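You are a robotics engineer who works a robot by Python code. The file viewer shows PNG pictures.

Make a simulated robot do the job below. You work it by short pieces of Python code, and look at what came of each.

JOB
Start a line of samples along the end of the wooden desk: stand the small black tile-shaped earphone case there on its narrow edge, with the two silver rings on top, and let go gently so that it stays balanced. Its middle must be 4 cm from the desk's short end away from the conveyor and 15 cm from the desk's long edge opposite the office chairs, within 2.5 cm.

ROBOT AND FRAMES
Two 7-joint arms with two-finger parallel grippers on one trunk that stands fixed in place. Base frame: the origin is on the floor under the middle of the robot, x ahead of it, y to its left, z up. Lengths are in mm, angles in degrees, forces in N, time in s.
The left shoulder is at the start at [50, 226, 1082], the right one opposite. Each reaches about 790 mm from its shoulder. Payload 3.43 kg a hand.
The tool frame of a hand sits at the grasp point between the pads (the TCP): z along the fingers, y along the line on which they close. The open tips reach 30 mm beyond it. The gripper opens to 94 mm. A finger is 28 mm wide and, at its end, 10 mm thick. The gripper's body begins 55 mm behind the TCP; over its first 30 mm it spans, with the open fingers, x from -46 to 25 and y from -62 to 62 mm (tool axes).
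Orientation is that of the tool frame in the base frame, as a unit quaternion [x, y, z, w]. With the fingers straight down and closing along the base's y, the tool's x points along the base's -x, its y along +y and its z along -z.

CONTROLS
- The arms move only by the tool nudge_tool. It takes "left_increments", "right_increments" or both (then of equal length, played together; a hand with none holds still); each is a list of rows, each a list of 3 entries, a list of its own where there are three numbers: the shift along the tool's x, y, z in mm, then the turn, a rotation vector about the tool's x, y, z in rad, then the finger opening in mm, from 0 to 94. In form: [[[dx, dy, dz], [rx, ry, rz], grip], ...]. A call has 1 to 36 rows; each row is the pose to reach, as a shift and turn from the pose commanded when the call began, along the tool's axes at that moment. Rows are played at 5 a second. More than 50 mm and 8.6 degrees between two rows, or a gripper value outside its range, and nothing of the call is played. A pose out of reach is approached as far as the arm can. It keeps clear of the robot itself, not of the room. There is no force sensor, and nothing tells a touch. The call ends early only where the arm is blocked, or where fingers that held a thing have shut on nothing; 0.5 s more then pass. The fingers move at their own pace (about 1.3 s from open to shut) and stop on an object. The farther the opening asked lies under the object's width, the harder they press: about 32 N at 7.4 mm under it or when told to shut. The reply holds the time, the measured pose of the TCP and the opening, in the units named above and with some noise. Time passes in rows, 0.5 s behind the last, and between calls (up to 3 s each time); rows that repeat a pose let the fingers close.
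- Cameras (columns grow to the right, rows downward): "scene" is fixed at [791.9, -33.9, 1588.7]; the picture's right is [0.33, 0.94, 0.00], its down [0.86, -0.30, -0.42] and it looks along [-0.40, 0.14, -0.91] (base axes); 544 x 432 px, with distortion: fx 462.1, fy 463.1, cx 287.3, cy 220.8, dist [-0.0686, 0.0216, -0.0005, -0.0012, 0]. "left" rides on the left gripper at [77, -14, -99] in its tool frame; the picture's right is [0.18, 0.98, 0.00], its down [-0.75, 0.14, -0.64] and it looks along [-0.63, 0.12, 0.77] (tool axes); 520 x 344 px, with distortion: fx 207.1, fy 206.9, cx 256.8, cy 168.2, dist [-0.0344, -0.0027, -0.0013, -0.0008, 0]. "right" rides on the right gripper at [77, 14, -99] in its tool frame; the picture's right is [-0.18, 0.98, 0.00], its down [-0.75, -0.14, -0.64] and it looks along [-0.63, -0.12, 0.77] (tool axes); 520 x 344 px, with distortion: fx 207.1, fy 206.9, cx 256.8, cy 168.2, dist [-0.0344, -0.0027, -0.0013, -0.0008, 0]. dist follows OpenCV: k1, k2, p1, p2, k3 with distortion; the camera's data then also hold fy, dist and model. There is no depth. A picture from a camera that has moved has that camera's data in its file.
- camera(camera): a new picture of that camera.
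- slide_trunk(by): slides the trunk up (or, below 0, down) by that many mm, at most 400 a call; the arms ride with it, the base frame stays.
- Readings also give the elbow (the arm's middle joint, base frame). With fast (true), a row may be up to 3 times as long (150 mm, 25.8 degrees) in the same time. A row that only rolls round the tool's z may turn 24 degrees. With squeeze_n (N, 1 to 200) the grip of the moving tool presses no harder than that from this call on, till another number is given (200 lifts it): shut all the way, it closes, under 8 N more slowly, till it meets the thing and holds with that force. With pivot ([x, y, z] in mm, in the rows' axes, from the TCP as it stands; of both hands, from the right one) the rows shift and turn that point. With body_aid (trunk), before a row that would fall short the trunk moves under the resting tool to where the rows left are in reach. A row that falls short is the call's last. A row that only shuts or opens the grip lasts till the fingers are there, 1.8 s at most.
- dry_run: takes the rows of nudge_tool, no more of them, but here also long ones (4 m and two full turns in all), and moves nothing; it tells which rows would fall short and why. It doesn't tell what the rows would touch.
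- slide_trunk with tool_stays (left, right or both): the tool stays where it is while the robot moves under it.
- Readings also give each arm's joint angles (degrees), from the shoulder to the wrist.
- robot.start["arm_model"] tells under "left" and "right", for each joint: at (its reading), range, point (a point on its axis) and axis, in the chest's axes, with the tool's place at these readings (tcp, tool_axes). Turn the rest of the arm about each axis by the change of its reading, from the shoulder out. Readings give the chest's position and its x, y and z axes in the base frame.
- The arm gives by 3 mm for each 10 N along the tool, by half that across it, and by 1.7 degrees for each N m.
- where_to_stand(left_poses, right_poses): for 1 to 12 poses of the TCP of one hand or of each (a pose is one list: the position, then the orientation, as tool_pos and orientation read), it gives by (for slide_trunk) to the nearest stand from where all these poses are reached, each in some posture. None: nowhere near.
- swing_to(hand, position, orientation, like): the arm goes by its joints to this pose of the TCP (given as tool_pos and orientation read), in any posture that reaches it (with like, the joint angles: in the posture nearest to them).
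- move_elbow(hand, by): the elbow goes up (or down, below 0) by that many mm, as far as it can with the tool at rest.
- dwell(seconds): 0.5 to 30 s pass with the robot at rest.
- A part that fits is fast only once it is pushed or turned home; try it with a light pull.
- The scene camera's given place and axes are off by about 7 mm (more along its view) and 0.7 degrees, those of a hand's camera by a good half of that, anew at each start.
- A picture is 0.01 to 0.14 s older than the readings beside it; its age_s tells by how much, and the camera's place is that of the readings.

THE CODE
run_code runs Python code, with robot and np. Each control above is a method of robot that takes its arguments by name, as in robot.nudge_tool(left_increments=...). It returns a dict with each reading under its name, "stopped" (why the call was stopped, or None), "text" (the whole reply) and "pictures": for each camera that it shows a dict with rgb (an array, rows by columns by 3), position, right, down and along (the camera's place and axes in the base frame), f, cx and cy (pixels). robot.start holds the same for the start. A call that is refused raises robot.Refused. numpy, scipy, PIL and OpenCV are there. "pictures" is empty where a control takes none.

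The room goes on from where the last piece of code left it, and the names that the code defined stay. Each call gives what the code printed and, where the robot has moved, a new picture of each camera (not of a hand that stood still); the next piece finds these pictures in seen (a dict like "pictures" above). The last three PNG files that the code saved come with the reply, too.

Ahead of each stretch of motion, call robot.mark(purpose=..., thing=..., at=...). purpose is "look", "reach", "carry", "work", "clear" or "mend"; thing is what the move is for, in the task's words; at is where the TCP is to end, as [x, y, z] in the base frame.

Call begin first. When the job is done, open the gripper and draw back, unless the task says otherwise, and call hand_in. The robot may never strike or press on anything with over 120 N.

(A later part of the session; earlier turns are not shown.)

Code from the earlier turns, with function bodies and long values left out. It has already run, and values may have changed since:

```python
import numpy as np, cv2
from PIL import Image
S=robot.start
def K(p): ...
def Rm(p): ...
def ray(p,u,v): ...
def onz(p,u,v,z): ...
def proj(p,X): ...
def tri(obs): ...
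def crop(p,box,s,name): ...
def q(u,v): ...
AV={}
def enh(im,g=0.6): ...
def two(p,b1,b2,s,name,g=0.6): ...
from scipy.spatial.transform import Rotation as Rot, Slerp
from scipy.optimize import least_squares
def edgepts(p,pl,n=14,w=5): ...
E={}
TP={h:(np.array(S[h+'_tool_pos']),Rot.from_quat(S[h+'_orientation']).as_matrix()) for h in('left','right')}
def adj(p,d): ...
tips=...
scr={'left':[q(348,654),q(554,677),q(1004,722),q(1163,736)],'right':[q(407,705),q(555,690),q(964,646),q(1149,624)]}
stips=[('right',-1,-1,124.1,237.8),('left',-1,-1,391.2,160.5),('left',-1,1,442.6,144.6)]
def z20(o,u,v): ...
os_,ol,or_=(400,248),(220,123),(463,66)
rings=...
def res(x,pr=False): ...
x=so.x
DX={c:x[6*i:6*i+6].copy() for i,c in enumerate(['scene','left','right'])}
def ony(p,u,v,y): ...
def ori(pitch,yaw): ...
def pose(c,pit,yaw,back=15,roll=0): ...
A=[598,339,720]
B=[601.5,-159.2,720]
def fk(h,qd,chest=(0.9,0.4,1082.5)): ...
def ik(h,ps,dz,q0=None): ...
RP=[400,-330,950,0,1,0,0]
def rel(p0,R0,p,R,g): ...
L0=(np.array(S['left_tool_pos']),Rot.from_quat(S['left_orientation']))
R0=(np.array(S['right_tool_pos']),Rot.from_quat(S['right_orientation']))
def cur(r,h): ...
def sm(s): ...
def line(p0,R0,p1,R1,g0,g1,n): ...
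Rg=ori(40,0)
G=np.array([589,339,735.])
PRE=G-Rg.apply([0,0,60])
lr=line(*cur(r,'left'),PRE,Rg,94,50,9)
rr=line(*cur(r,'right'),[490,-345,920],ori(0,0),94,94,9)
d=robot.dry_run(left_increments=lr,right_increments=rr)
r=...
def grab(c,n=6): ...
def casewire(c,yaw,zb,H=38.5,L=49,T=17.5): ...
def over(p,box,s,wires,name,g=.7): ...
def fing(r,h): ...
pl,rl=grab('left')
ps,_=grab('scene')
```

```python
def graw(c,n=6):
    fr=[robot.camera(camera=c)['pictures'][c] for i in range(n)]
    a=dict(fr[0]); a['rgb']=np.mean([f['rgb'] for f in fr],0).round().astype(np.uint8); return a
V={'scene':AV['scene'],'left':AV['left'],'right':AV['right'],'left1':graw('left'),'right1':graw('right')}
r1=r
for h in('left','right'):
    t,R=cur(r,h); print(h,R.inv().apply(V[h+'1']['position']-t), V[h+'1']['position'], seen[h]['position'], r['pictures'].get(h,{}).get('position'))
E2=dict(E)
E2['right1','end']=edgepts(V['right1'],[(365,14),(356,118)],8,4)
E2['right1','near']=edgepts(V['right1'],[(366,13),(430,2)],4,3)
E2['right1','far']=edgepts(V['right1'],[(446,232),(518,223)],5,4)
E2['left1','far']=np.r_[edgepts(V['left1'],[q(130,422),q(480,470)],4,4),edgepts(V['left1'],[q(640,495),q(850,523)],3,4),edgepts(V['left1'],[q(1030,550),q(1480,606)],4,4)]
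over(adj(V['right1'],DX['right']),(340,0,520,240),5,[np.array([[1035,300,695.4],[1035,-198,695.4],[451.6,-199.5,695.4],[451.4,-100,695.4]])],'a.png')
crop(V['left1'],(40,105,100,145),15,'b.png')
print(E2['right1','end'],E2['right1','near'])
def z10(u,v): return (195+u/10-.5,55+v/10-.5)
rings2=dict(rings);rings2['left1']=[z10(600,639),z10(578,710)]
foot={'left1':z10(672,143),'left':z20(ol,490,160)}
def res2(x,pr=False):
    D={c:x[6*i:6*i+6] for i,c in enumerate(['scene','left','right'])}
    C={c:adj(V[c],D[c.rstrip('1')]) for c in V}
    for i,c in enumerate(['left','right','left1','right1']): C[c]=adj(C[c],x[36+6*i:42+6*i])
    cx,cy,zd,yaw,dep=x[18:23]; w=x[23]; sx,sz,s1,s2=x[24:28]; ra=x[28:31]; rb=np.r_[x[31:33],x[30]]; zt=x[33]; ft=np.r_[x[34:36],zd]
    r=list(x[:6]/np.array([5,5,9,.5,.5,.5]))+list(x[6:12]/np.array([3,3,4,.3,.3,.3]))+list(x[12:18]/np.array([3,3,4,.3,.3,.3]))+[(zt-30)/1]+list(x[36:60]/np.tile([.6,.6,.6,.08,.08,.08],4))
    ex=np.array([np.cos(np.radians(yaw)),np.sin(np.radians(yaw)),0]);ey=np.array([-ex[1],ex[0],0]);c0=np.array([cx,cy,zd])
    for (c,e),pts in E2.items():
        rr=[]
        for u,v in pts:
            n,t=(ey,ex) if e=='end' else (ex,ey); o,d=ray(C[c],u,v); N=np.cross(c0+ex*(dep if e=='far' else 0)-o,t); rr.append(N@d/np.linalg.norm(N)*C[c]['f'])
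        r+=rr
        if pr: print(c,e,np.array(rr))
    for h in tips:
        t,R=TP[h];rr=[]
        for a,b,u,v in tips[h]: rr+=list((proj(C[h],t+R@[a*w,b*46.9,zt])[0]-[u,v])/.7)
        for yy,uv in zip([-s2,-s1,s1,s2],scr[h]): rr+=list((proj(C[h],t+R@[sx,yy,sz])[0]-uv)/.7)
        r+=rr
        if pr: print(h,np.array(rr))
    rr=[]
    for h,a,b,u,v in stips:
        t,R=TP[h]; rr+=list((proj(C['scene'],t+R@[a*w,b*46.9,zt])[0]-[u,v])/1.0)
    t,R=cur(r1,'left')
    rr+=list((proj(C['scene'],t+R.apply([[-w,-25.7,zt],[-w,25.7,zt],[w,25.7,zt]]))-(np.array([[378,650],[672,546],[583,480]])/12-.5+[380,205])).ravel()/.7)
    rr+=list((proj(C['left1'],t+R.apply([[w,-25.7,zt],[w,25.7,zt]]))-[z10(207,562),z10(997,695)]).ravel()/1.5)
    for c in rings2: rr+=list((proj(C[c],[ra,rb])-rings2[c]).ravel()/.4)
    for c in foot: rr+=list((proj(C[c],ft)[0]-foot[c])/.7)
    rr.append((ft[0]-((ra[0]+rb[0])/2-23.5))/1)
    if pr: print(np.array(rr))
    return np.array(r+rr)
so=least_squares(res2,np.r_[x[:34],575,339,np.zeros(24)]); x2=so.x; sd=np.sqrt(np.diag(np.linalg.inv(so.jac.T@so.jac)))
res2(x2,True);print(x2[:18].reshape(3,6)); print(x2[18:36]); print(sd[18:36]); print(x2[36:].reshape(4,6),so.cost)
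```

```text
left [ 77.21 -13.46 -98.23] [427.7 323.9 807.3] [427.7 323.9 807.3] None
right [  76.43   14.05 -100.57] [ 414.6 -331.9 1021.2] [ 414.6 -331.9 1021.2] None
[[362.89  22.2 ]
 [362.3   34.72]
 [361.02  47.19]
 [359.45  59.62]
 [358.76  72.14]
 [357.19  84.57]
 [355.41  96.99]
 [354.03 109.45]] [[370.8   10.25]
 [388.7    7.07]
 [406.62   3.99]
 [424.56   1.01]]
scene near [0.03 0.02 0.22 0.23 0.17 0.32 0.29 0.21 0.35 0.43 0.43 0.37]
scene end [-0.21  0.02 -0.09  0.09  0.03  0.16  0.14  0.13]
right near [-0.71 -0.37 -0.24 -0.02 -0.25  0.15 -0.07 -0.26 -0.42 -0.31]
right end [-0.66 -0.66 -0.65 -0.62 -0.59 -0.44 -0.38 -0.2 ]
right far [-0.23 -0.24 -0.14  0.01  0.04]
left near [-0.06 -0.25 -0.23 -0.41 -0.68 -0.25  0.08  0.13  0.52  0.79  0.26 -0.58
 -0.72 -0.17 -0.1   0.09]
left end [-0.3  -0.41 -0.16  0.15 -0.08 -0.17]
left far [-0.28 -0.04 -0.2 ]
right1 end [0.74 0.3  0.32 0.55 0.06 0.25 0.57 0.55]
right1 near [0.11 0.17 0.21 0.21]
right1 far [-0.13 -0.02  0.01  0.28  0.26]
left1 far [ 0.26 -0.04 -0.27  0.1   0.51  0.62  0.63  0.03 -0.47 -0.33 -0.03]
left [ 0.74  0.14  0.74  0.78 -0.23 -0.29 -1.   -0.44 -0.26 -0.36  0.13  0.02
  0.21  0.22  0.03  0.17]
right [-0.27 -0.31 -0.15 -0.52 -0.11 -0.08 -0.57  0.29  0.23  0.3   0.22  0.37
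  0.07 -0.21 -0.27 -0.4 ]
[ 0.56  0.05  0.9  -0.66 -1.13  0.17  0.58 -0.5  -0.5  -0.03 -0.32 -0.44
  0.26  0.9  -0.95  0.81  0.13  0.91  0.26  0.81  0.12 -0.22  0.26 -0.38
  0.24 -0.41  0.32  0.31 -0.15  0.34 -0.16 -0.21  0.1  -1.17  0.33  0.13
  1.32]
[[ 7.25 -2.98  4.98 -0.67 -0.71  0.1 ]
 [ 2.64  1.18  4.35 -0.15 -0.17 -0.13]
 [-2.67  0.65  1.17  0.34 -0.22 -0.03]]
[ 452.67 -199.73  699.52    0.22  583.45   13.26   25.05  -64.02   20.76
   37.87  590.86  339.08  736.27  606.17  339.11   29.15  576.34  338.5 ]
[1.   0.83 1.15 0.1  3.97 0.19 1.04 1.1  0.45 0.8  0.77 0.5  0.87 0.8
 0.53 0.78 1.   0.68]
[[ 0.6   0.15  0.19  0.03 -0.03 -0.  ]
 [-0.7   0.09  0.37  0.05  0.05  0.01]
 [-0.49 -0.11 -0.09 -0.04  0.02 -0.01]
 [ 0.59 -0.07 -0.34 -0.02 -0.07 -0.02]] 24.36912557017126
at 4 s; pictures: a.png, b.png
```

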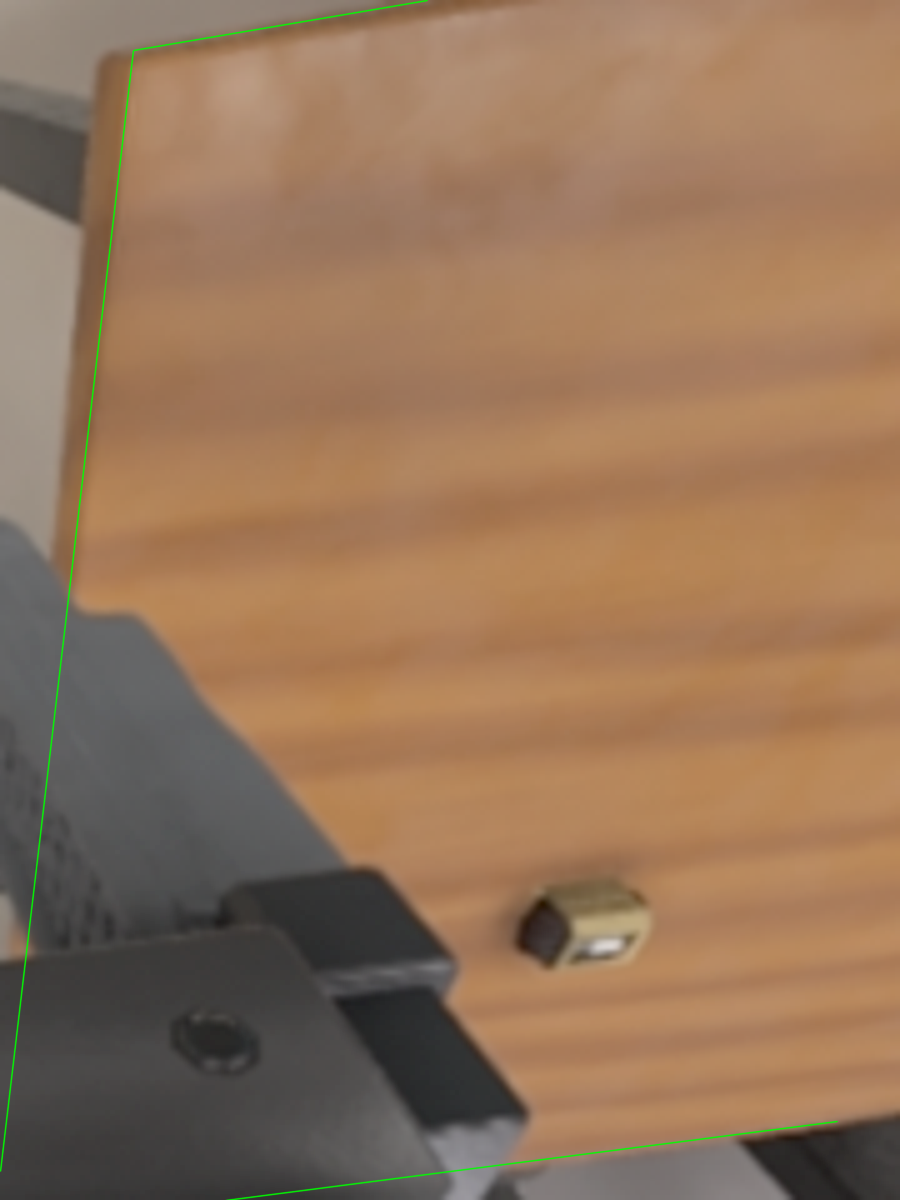

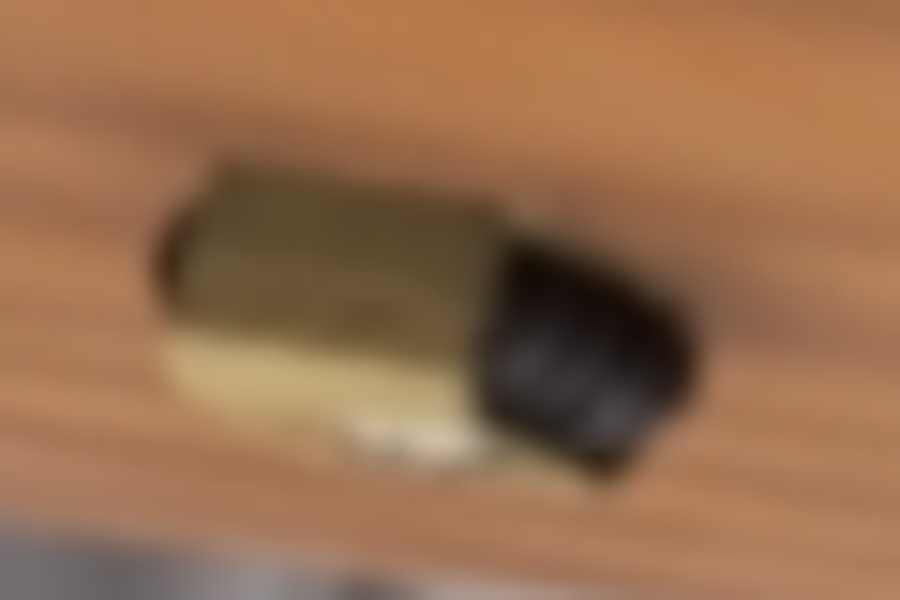

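```python
DX={c:x2[6*i:6*i+6].copy() for i,c in enumerate(['scene','left','right'])}
G=np.array([589.3,339.2,739.5]); P0=np.array([550.3,337.8,781.3])
robot.mark(purpose='reach',thing='black earphone case',at=list(map(float,G)))
rows=line(P0,Rg,G,Rg,50,34,6)
rows+= [[rows[-1][0],rows[-1][1],0.0]]
r=robot.nudge_tool(left_increments=rows,squeeze_n=12); print(r['text'],r['stopped'])
rG=r
VG=graw('left');SG=graw('scene')
print(VG['position'],Rm(VG)*1000)
enh(crop(VG,(190,80,310,200),8,None)).save('a.png');enh(crop(SG,(385,225,465,305),12,None)).save('b.png')
```

```text
clock: 7.8
left_tool_pos: [589.6, 339.5, 740.4]
left_orientation: [0.001, 0.94, 0.0, 0.342]
left_opening: 17.9
left_joint angles: [53.8, 56.3, -57.8, 92.1, 48.6, -57.6, 36.2]
left_elbow: [205.8, 466.6, 885.7]
right_tool_pos: [491.1, -345.4, 920.5]
right_orientation: [0.001, 1.0, 0.0, 0.0]
right_opening: 93.7
right_joint angles: [101.3, 55.1, -82.6, 82.8, -85.4, 107.3, -151.1]
right_elbow: [235.7, -462.3, 1022.1]
left joints allow a turn about the tool's z of: [220.0, -210.0]
trunk travel left (down, up): [-10.0, 257.0]
chest position: [0.6, 0.3, 983.1]
chest axes: [[1.0, 0.0, 0.0], [0.0, 1.0, 0.0], [0.0, 0.0, 1.0]] None
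[467.  324.9 765.3] [[-139.5  983.4 -116.1]
 [ 165.1  138.6  976.5]
 [ 976.4  117.1 -181.6]]
at 8 s; pictures: scene, left, a.png, b.png
```

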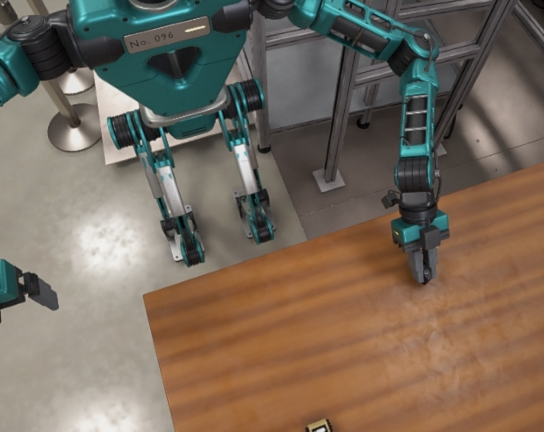

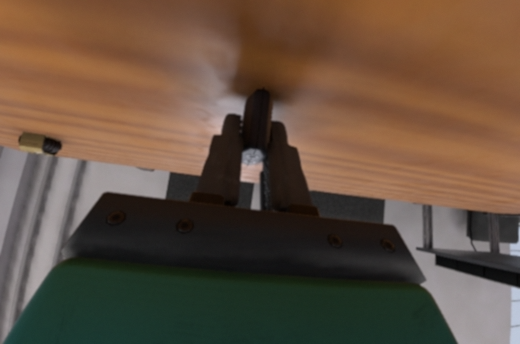

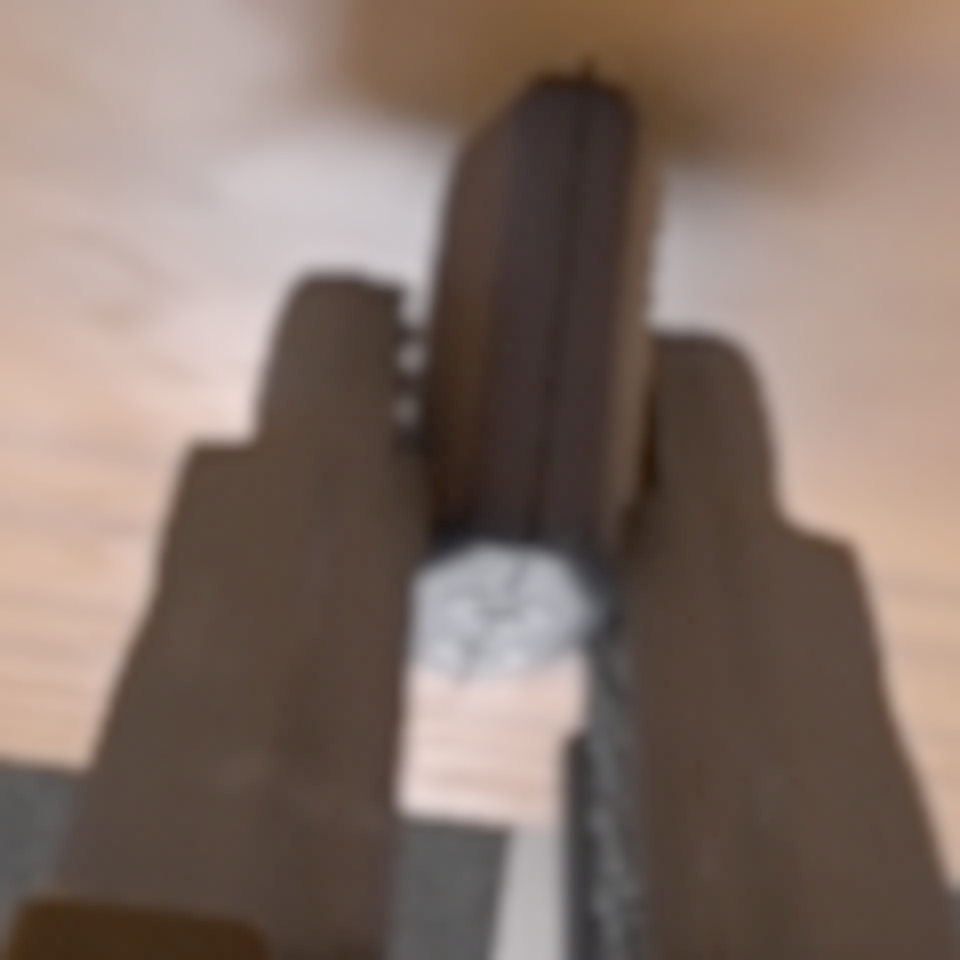

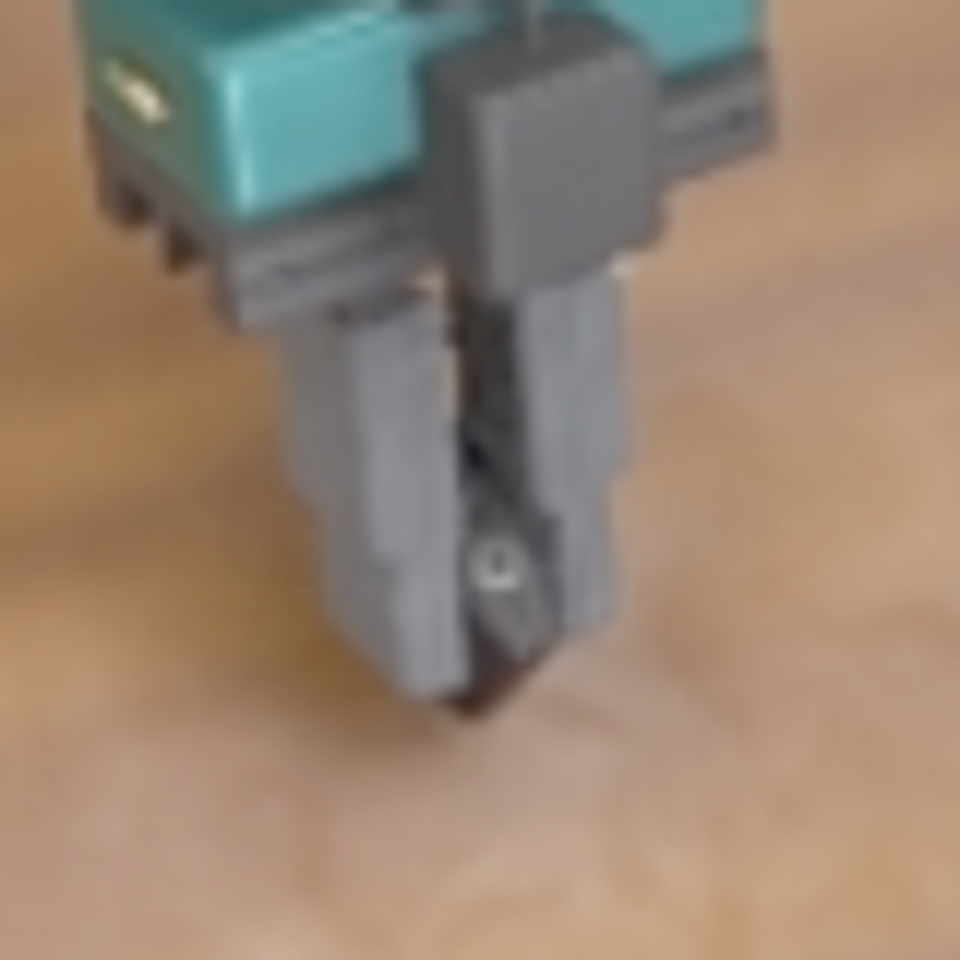

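```python
TGT=np.array([602.6,-159.2]); YAW=-45
Rp=ori(40,YAW); PL=np.r_[TGT-9.2*np.array([np.cos(np.radians(YAW)),np.sin(np.radians(YAW))]),G[2]]
n=24; rows=[];pts=[]
for i in range(1,n+1):
    s=sm(np.clip((i-1.5)/(n-3.5),0,1))
    z=50*sm(min(i/6,1))-43*sm(np.clip((i-(n-8))/8,0,1))
    p=G+(PL-G)*s+[-25*np.sin(np.pi*s),0,z]; pts.append(p)
    rows.append(rel(G,Rg,p,ori(40,YAW*s),0))
print(np.linalg.norm(np.diff(pts,axis=0),axis=1).max())
d=robot.dry_run(left_increments=rows+[rel(G,Rg,PL-[0,0,5],Rp,0)]); print(d['text'])
if 'every row' in d['text']:
    robot.mark(purpose='carry',thing='black earphone case',at=list(map(float,PL)))
    r=robot.nudge_tool(left_increments=rows); print(r['text'],r['stopped'])
    VH=graw('left');SH=graw('scene')
    Rc=Rm(VG)@Rg.as_matrix(); tc=Rg.inv().apply(VG['position']-G)
    def tcp_from_cam(Vv):
        R=Rot.from_matrix(Rm(Vv).T@Rc); return Vv['position']-R.apply(tc),R
    t,R=tcp_from_cam(VH); print(PL,t,np.degrees((R*Rp.inv()).as_rotvec()))
    a=enh(crop(VG,(205,80,300,190),8,None));b=enh(crop(VH,(205,80,300,190),8,None))
    Image.fromarray(np.hstack([a,b])).save('a.png')
    over(adj(SH,DX['scene']),(120,270,260,410),7,casewire(TGT,YAW,700,36.3,47),'b.png')
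```

```text
35.942724171859034
every row is in reach
clock: 9.6
left_tool_pos: [578.4, 255.7, 787.4]
left_orientation: [0.064, 0.938, -0.021, 0.341]
left_opening: 7.3
left_joint angles: [60.0, 51.7, -59.0, 100.7, 49.5, -66.9, 37.8]
left_elbow: [230.8, 453.7, 891.9]
right_tool_pos: [491.1, -345.4, 920.5]
right_orientation: [0.001, 1.0, 0.0, 0.0]
right_opening: 93.7
right_joint angles: [101.4, 55.1, -82.6, 82.8, -85.4, 107.4, -151.1]
right_elbow: [234.1, -464.3, 1021.5]
left joints allow a turn about the tool's z of: [220.0, -200.0]
trunk travel left (down, up): [-9.0, 257.0]
chest position: [-1.2, -0.3, 982.6]
chest axes: [[1.0, 0.0001, 0.0], [-0.0001, 1.0, 0.0], [0.0, 0.0, 1.0]]
stopped in row 8 (left hand): the held thing left the tool; the commanded pose is now the measured one stopped in row 8 (left hand): the held thing left the tool; the commanded pose is now the measured one
[ 596.09 -152.69  739.5 ] [578.52 256.76 787.71] [ 0.18 -0.07 37.44]
at 10 s; pictures: scene, left, a.png, b.png
```

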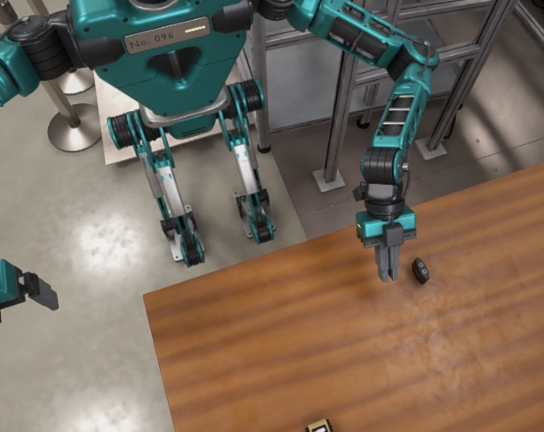

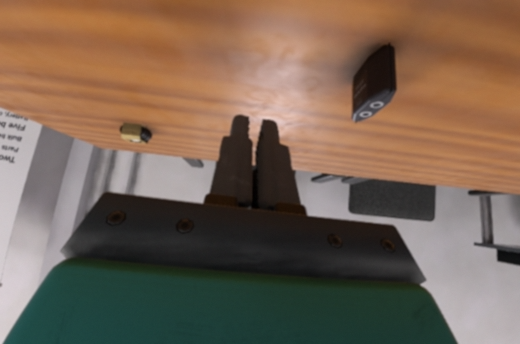

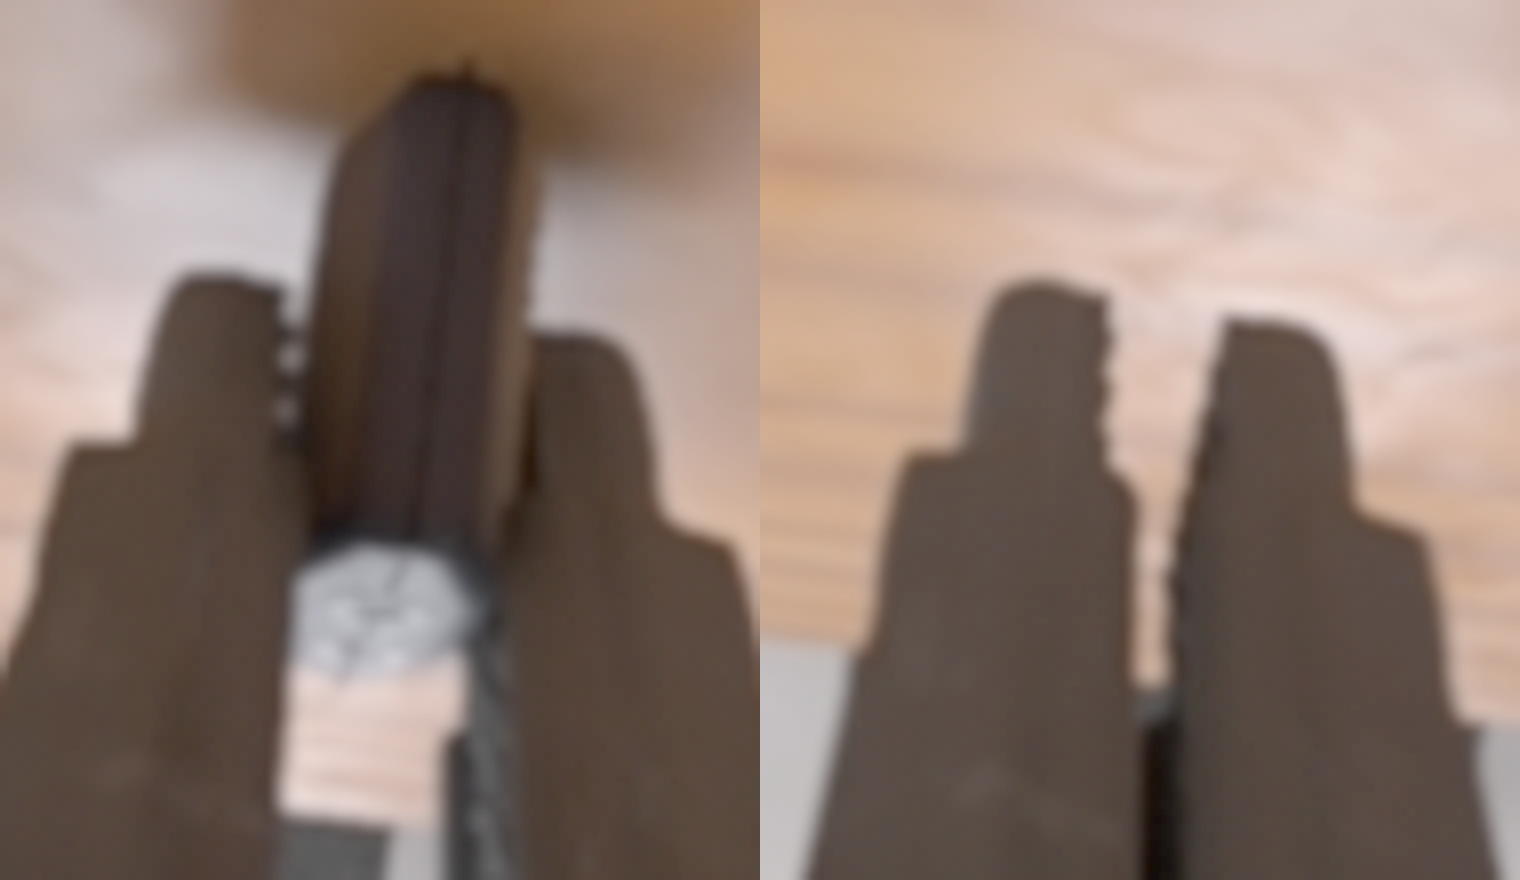

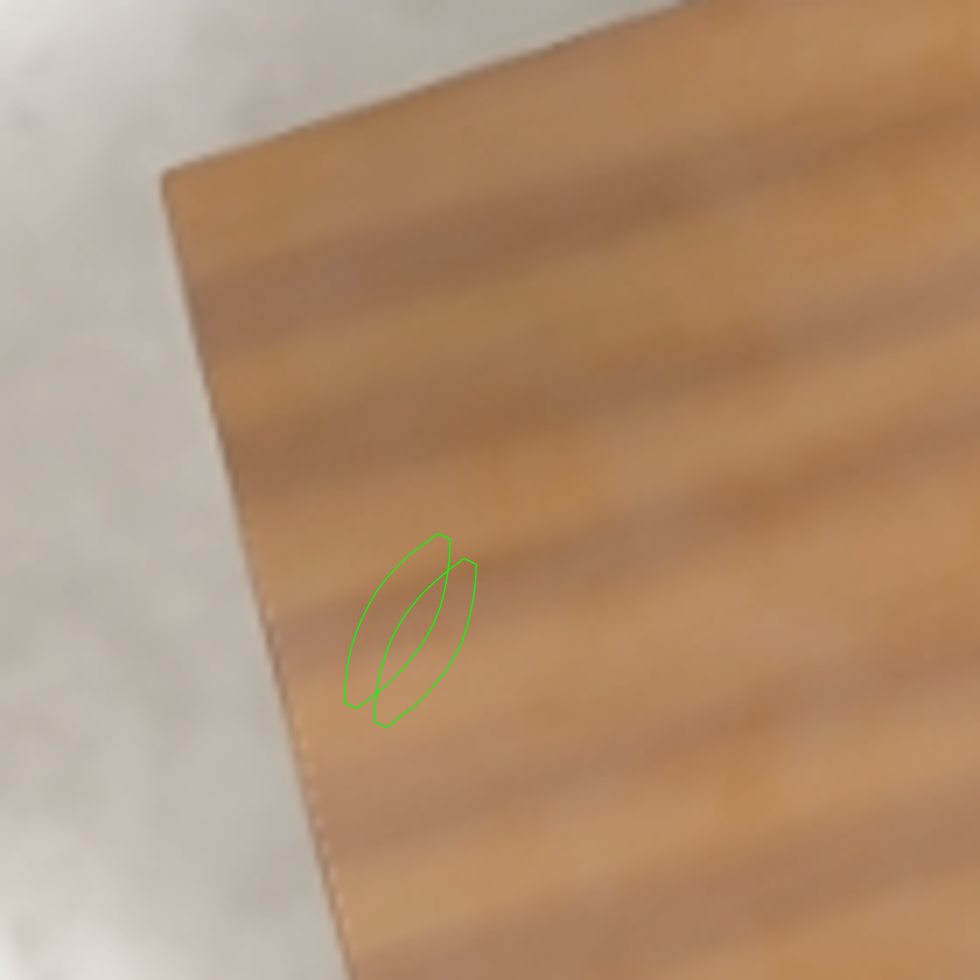

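```python
a=enh(crop(VG,(190,85,320,225),6,None),.45);b=enh(crop(VH,(190,85,320,225),6,None),.45)
Image.fromarray(np.hstack([a,b])).save('a.png')
enh(crop(VH,(335,35,415,130),11,None),.6).save('b.png')
enh(crop(SH,(360,230,445,295),16,None),.7).save('c.png')
print(VG['age_s'],VH['age_s'])
```

```text
0.036 0.031
at 10 s; pictures: a.png, b.png, c.png
```

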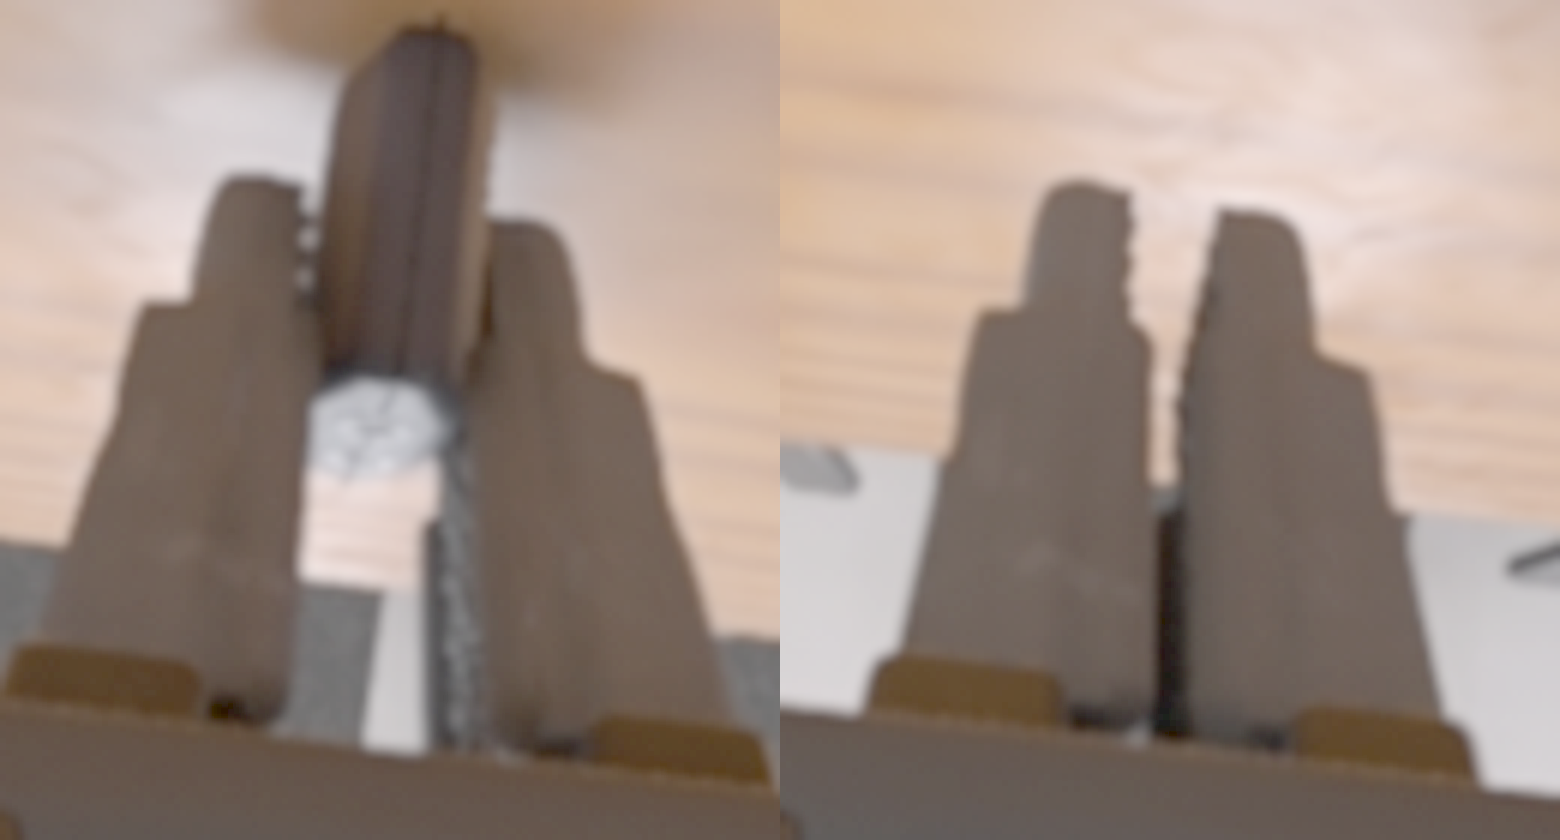

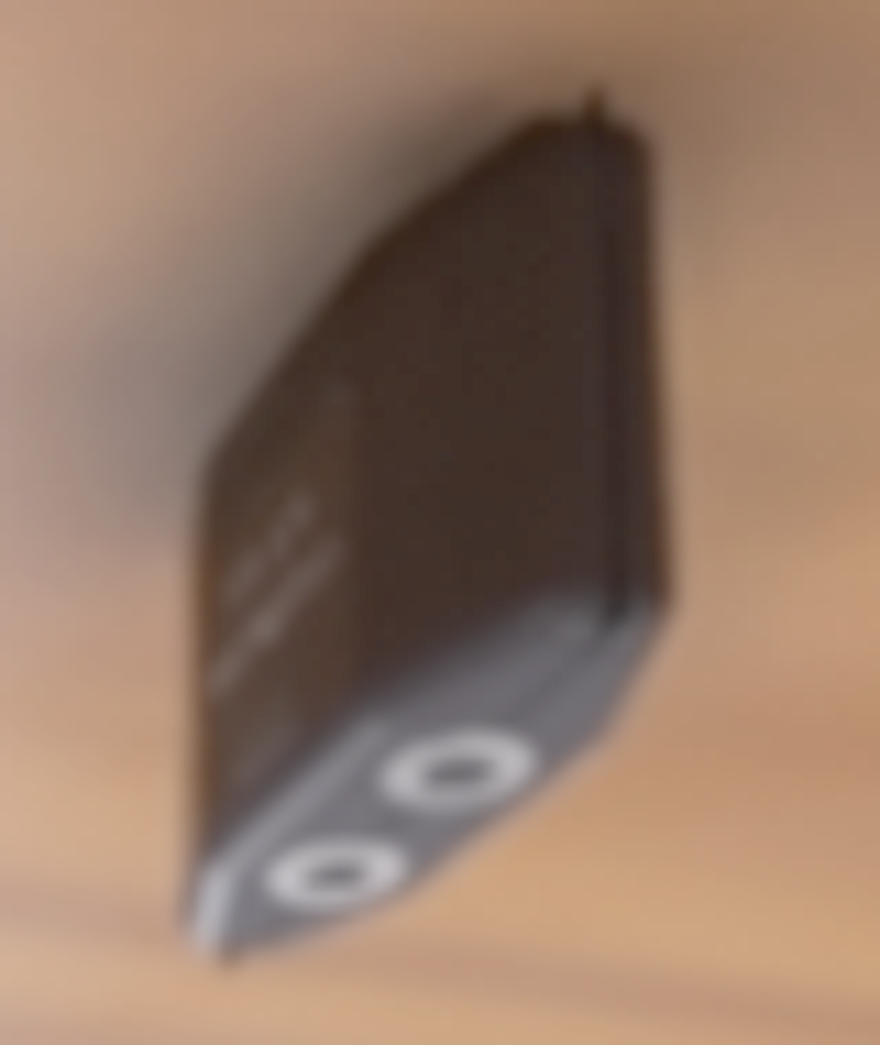

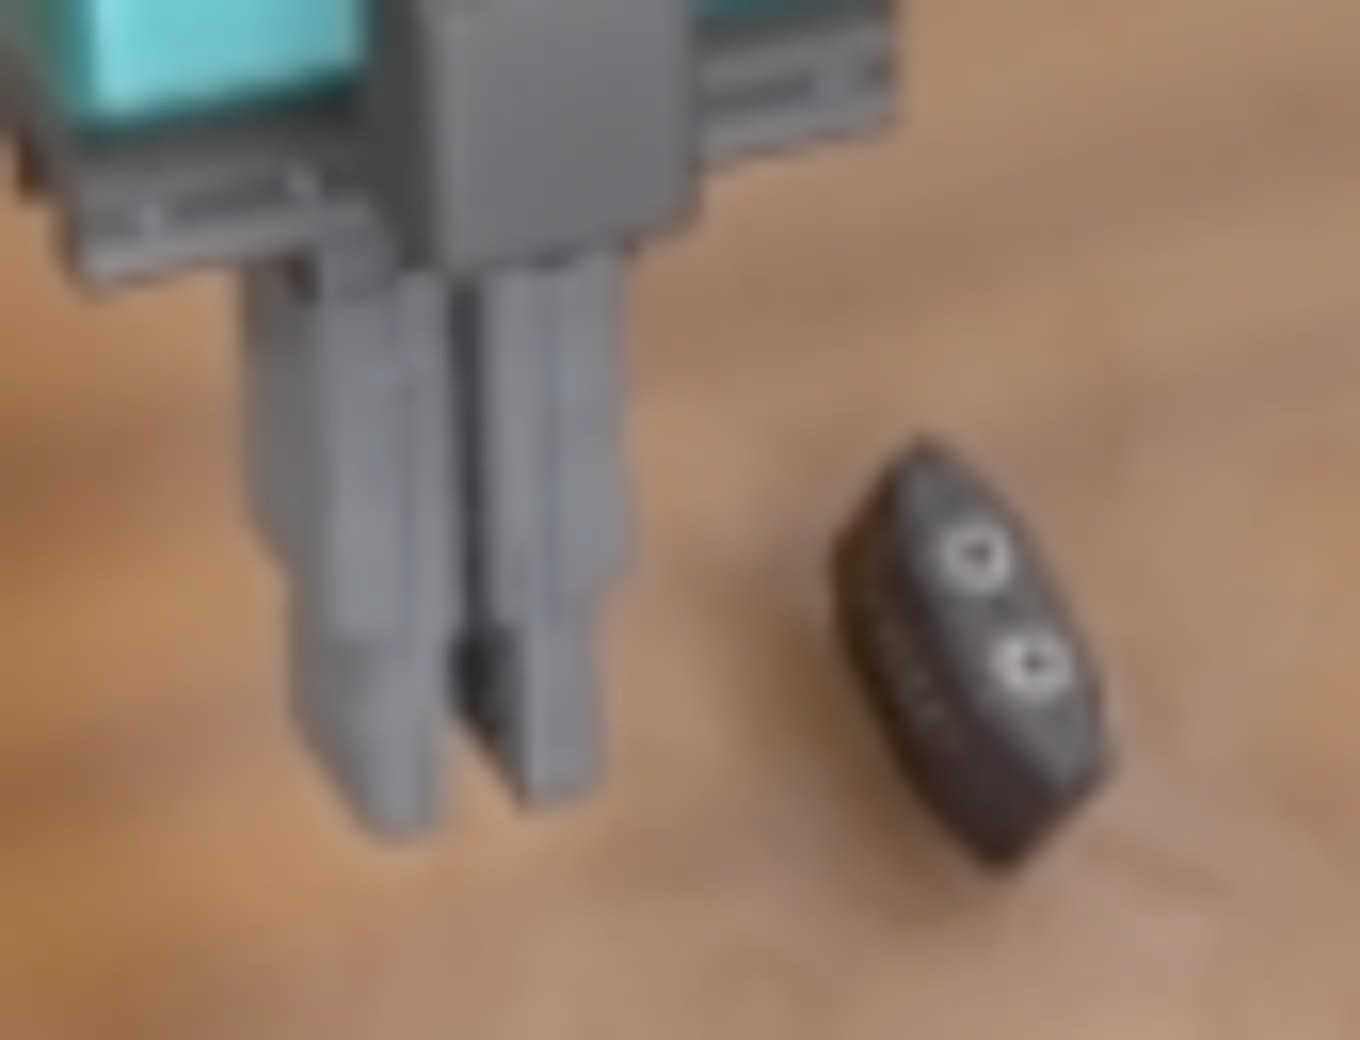

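```python
def toolcam(Vv):
    t,R=tcp_from_cam(Vv); p=adj(Vv,DX['left']); o=dict(p); o['position']=R.inv().apply(p['position']-t)
    o['right'],o['down'],o['along']=R.inv().apply(Rm(p)); return o
TC=toolcam(VG)
def onx(p,u,v,xx):
    o,d=ray(p,u,v); return o+d*(xx-o[0])/d[0]
def z6(u,v): return (190+(u%780)/6-.5,85+v/6-.5)
for a in (11,12,13,14,15,16):
    print(a,'near ridge L closed',onx(TC,*z6(1152,342),a),'far ridge R grip',onx(TC,*z6(426,522),-a),'far ridge R closed',onx(TC,*z6(1160,512),-a))
print('tips closed',onx(TC,*z6(1133,190),13.2),onx(TC,*z6(1218,207),13.2),'grip',onx(TC,*z6(304,185),13.2))
print('L ridge base closed',onx(TC,*z6(1155,690),14),'grip',onx(TC,*z6(298,580),14),onx(TC,*z6(306,430),14))
print('open: far ridge',onx(TC,120+56.4-.5,90+71-.5,-14),onx(TC,295+20.8-.5,115+66.5-.5,-14))
cG=adj(VG,DX['left']);cH=adj(VH,DX['left']);cS=adj(SH,DX['scene'])
print('foot',onx(cG,*z6(438,30),575.5),'top',onx(cG,*z6(400,370),575.5))
print('sides',[onx(cG,*z6(*uv),590) for uv in[(335,110),(322,230),(495,130),(490,210)]])
def z11(u,v): return (335+u/11-.5,35+v/11-.5)
def z16(u,v): return (360+u/16-.5,230+v/16-.5)
ra=tri([(cH,*z11(460,771)),(cS,*z16(979,552))]);rb=tri([(cH,*z11(336,875)),(cS,*z16(1034,661))]);print(ra,rb)
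for uv in[(460,771),(336,875),(622,610),(672,605),(612,740),(415,900),(225,968),(185,930),(195,860),(365,690),(560,590)]: print(uv,onz(cH,*z11(*uv),736.3))
for uv in[(595,85),(595,115),(535,112),(650,140),(370,245),(200,470)]: print(uv,onz(cH,*z11(*uv),700))
```

```text
11 near ridge L closed [11.   -2.    4.17] far ridge R grip [-11.     7.54   5.19] far ridge R closed [-11.     2.53   5.8 ]
12 near ridge L closed [12.   -2.15  2.58] far ridge R grip [-12.     7.76   6.38] far ridge R closed [-12.     2.69   7.  ]
13 near ridge L closed [13.   -2.29  0.99] far ridge R grip [-13.     7.98   7.57] far ridge R closed [-13.     2.85   8.19]
14 near ridge L closed [14.   -2.43 -0.59] far ridge R grip [-14.     8.2    8.76] far ridge R closed [-14.     3.01   9.39]
15 near ridge L closed [15.   -2.58 -2.18] far ridge R grip [-15.     8.41   9.95] far ridge R closed [-15.     3.17  10.58]
16 near ridge L closed [16.   -2.72 -3.77] far ridge R grip [-16.     8.63  11.14] far ridge R closed [-16.     3.33  11.78]
tips closed [13.2  -4.9  30.87] [13.2   4.61 30.21] grip [ 13.2  -10.27  30.09]
L ridge base closed [ 14.    -1.6  -41.95] grip [ 14.    -7.18 -32.66] [ 14.    -7.6  -15.16]
open: far ridge [-14.   -46.53   8.1 ] [-14.    46.3    6.65]
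foot [575.5  339.07 700.89] top [575.5  339.3  733.96]
sides [array([590.  , 330.96, 703.06]), array([590.  , 331.29, 716.29]), array([590.  , 347.8 , 702.15]), array([590.  , 348.18, 711.12])]
(array([587.75, 336.42, 736.53]), [0.0, 0.0]) (array([602.77, 336.49, 736.43]), [0.1, 0.1])
(460, 771) [588.13 336.62 736.3 ]
(336, 875) [602.98 336.54 736.3 ]
(622, 610) [570.09 335.28 736.3 ]
(672, 605) [569.1  337.45 736.3 ]
(612, 740) [582.68 342.86 736.3 ]
(415, 900) [605.15 343.31 736.3 ]
(225, 968) [619.02 336.46 736.3 ]
(185, 930) [613.65 330.91 736.3 ]
(195, 860) [603.22 326.79 736.3 ]
(365, 690) [580.68 326.54 736.3 ]
(560, 590) [569.05 331.13 736.3 ]
(595, 85) [572.35 336.39 700.  ]
(595, 115) [574.49 337.74 700.  ]
(535, 112) [574.87 334.24 700.  ]
(650, 140) [575.77 341.99 700.  ]
(370, 245) [587.08 330.55 700.  ]
(200, 470) [611.35 330.47 700.  ]
at 10 s; pictures: none, as the robot has not moved
```

```python
t0,R0_=tcp_from_cam(VH)
t0=(t0*2+np.array(r['left_tool_pos']))/3
G2=np.array([590.5,336.8,736.5]); H2=G2+[0,0,10]
n=11; rows=[]; sl=Slerp([0,1],Rot.concatenate([R0_,Rg]))
for i in range(1,n+1):
    s=sm(min(i/7,1)); sz=sm(np.clip((i-5)/6,0,1))
    p=np.r_[t0[:2]+(H2[:2]-t0[:2])*s,t0[2]+(H2[2]-t0[2])*sz]
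    rows.append(rel(t0,R0_,p,sl(s),42))
robot.mark(purpose='mend',thing='black earphone case',at=list(map(float,G2)))
r=robot.nudge_tool(left_increments=rows,squeeze_n=200); print(r['text'],r['stopped'])
V3=graw('left'); t3,R3=tcp_from_cam(V3); print(H2,t3,np.degrees((R3*Rg.inv()).as_rotvec()))
over(adj(V3,DX['left']),(190,60,320,190),8,casewire([595.4,336.8],0,700.5,35.5,47,17),'a.png',.55)
```

```text
clock: 12.4
left_tool_pos: [592.1, 335.0, 746.9]
left_orientation: [0.002, 0.94, 0.001, 0.342]
left_opening: 42.3
left_joint angles: [54.6, 55.9, -57.2, 92.5, 48.8, -59.1, 36.0]
left_elbow: [208.8, 466.3, 880.7]
right_tool_pos: [491.1, -345.5, 920.5]
right_orientation: [0.001, 1.0, 0.0, 0.0]
right_opening: 93.7
right_joint angles: [101.4, 55.1, -82.6, 82.8, -85.4, 107.4, -151.1]
right_elbow: [234.1, -464.3, 1021.5]
left joints allow a turn about the tool's z of: [220.0, -210.0]
trunk travel left (down, up): [-9.0, 257.0]
chest position: [-1.2, -0.3, 982.6]
chest axes: [[1.0, 0.0, 0.0], [0.0, 1.0, 0.0], [0.0, 0.0, 1.0]] None
[590.5 336.8 746.5] [591.46 335.45 747.8 ] [-0.05 -0.05 -0.15]
at 12 s; pictures: scene, left, a.png
```

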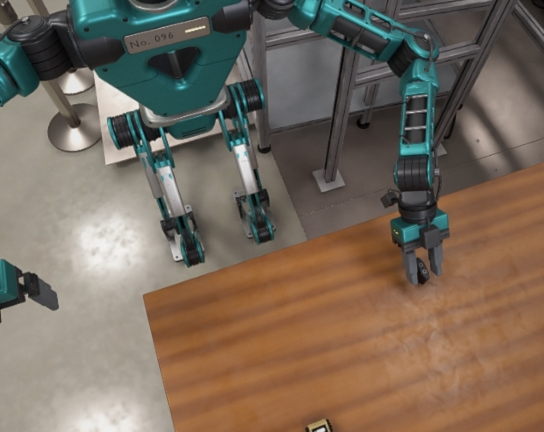

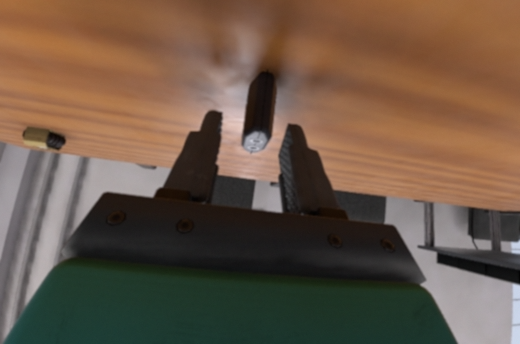

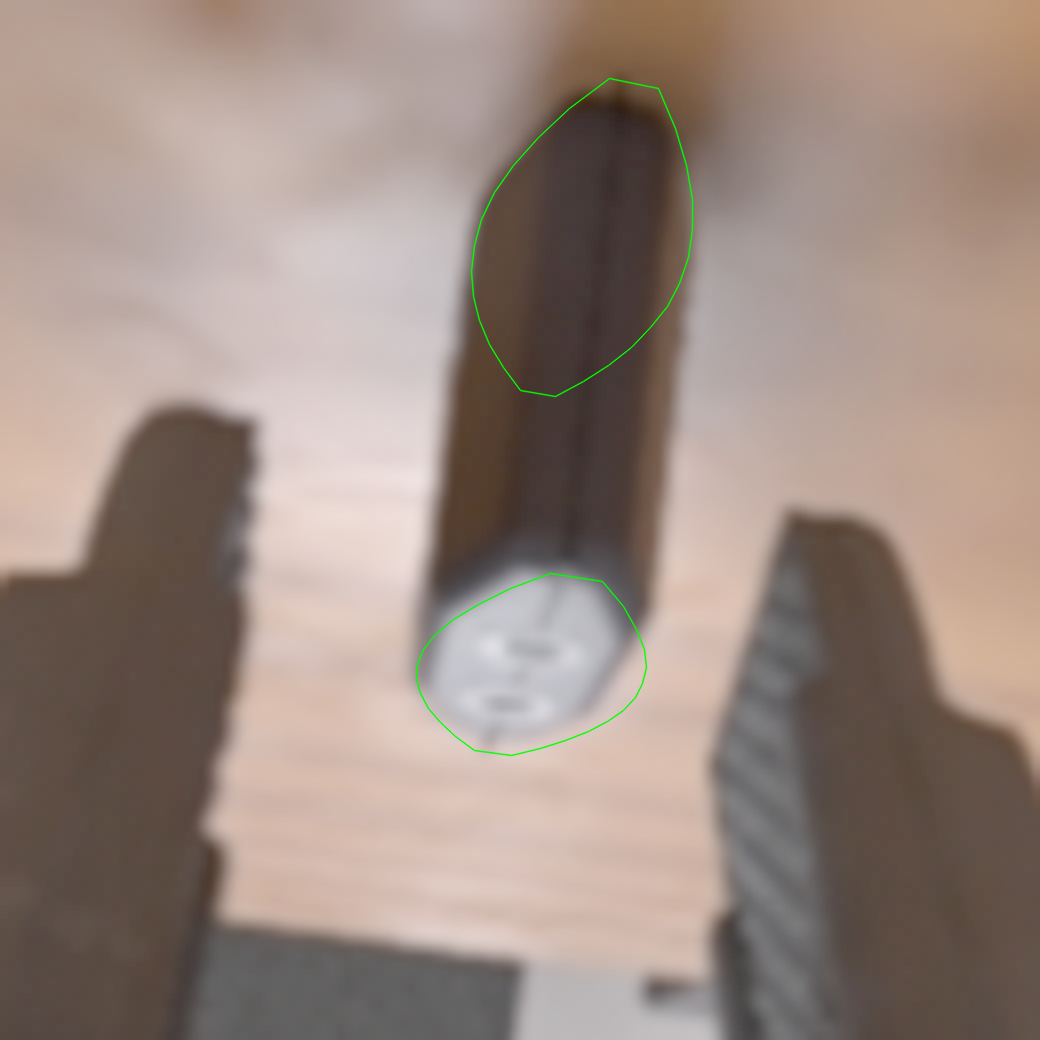

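```python
G2=np.array([590.5,336.7,737.0])
robot.mark(purpose='mend',thing='black earphone case',at=list(map(float,G2)))
rows=line(t3,R3,G2,Rg,42,28,3); rows+=[[rows[-1][0],rows[-1][1],0.0]]
r=robot.nudge_tool(left_increments=rows); print(r['text'],r['stopped'])
V4=graw('left'); t4,R4=tcp_from_cam(V4); print(G2,t4,np.degrees((R4*Rg.inv()).as_rotvec()))
a=enh(crop(VG,(205,80,300,190),8,None),.5);b=enh(crop(V4,(205,80,300,190),8,None),.5)
Image.fromarray(np.hstack([a,b])).save('a.png')
```

```text
clock: 13.8
left_tool_pos: [590.3, 335.6, 736.7]
left_orientation: [0.001, 0.94, 0.0, 0.342]
left_opening: 18.6
left_joint angles: [53.3, 56.0, -57.4, 92.3, 48.0, -57.8, 36.4]
left_elbow: [203.4, 466.7, 880.6]
right_tool_pos: [491.1, -345.4, 920.5]
right_orientation: [0.001, 1.0, 0.0, 0.0]
right_opening: 93.7
right_joint angles: [101.4, 55.1, -82.6, 82.8, -85.4, 107.4, -151.1]
right_elbow: [234.1, -464.3, 1021.5]
left joints allow a turn about the tool's z of: [220.0, -210.0]
trunk travel left (down, up): [-9.0, 257.0]
chest position: [-1.2, -0.3, 982.6]
chest axes: [[1.0, 0.0, 0.0], [0.0, 1.0, 0.0], [0.0, 0.0, 1.0]] None
[590.5 336.7 737. ] [589.49 337.06 737.28] [0.01 0.01 0.03]
at 14 s; pictures: scene, left, a.png
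```

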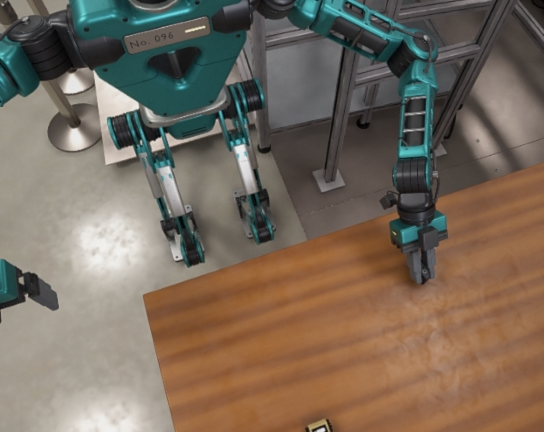

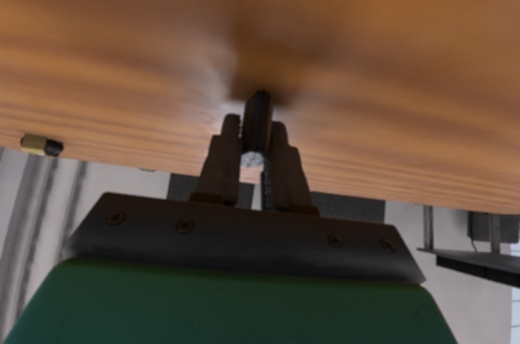

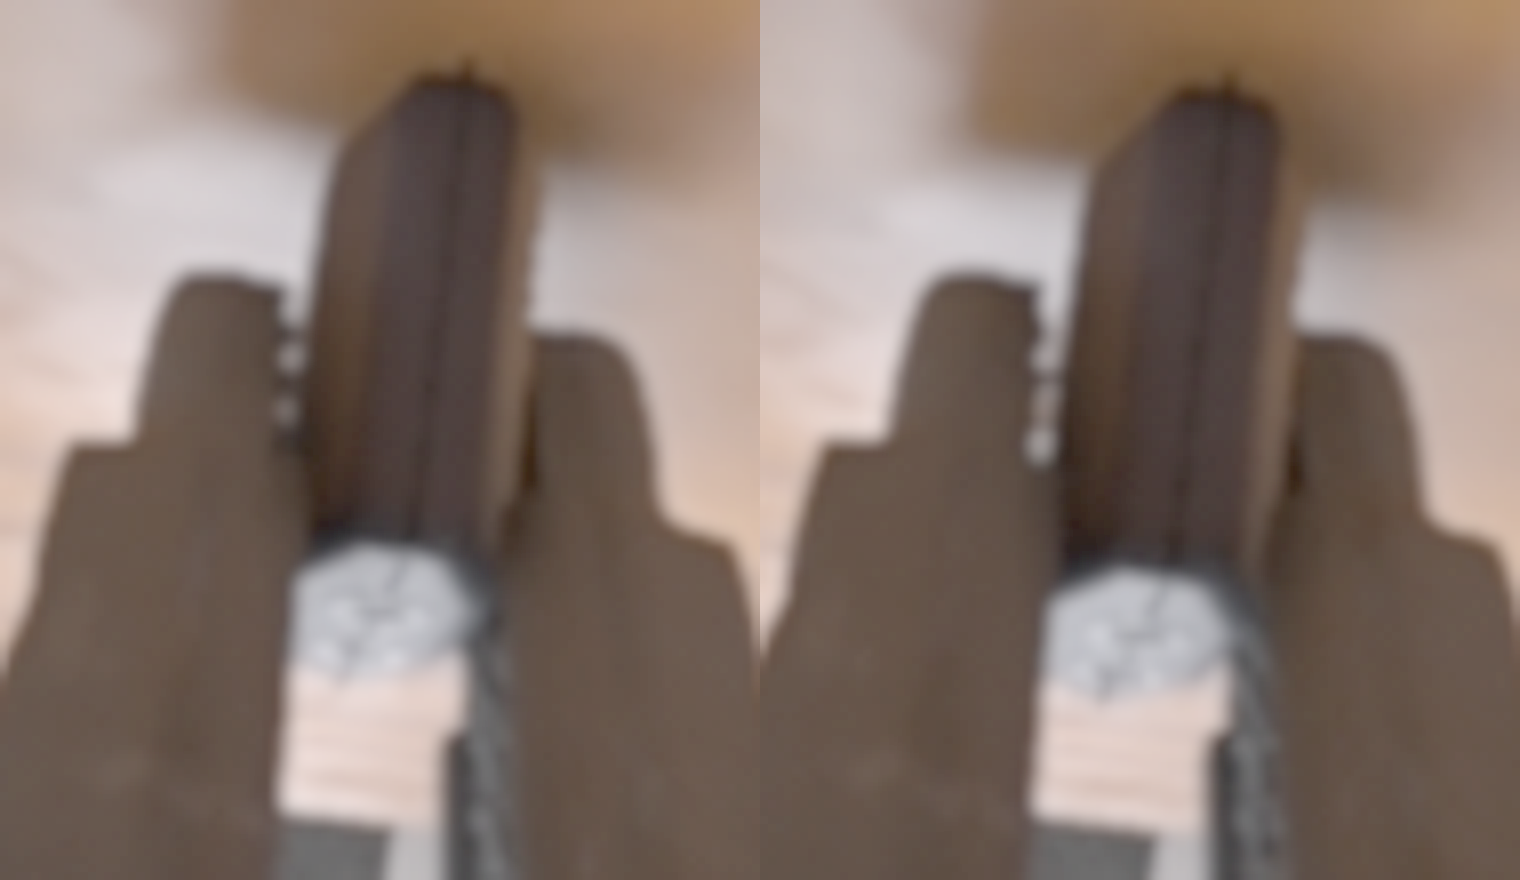

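```python
robot.mark(purpose='carry',thing='black earphone case',at=[598.5,-155.1,737.0])
rows=line(G2,Rg,G2+[0,0,12],Rg,0,0,5)
r=robot.nudge_tool(left_increments=rows); print(r['text'],r['stopped'])
V5=graw('left'); t5,R5=tcp_from_cam(V5); print(t5,np.degrees((R5*Rg.inv()).as_rotvec()))
a=enh(crop(V4,(205,60,300,190),8,None),.5);b=enh(crop(V5,(205,60,300,190),8,None),.5)
Image.fromarray(np.hstack([a,b])).save('a.png')
S5=graw('scene');enh(crop(S5,(395,235,455,295),14,None)).save('b.png')
```

```text
clock: 15.1
left_tool_pos: [589.3, 338.2, 748.5]
left_orientation: [0.002, 0.94, 0.001, 0.342]
left_opening: 18.6
left_joint angles: [54.4, 56.4, -56.8, 92.8, 49.1, -59.2, 35.7]
left_elbow: [207.2, 470.6, 883.1]
right_tool_pos: [491.1, -345.5, 920.5]
right_orientation: [0.001, 1.0, 0.0, 0.0]
right_opening: 93.7
right_joint angles: [101.4, 55.1, -82.6, 82.8, -85.4, 107.4, -151.1]
right_elbow: [234.1, -464.3, 1021.5]
left joints allow a turn about the tool's z of: [220.0, -210.0]
trunk travel left (down, up): [-9.0, 257.0]
chest position: [-1.2, -0.3, 982.6]
chest axes: [[1.0, 0.0, 0.0], [0.0, 1.0, 0.0], [0.0, 0.0, 1.0]] None
[590.32 338.16 749.31] [-0.04 -0.01 -0.06]
at 15 s; pictures: scene, left, a.png, b.png
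```

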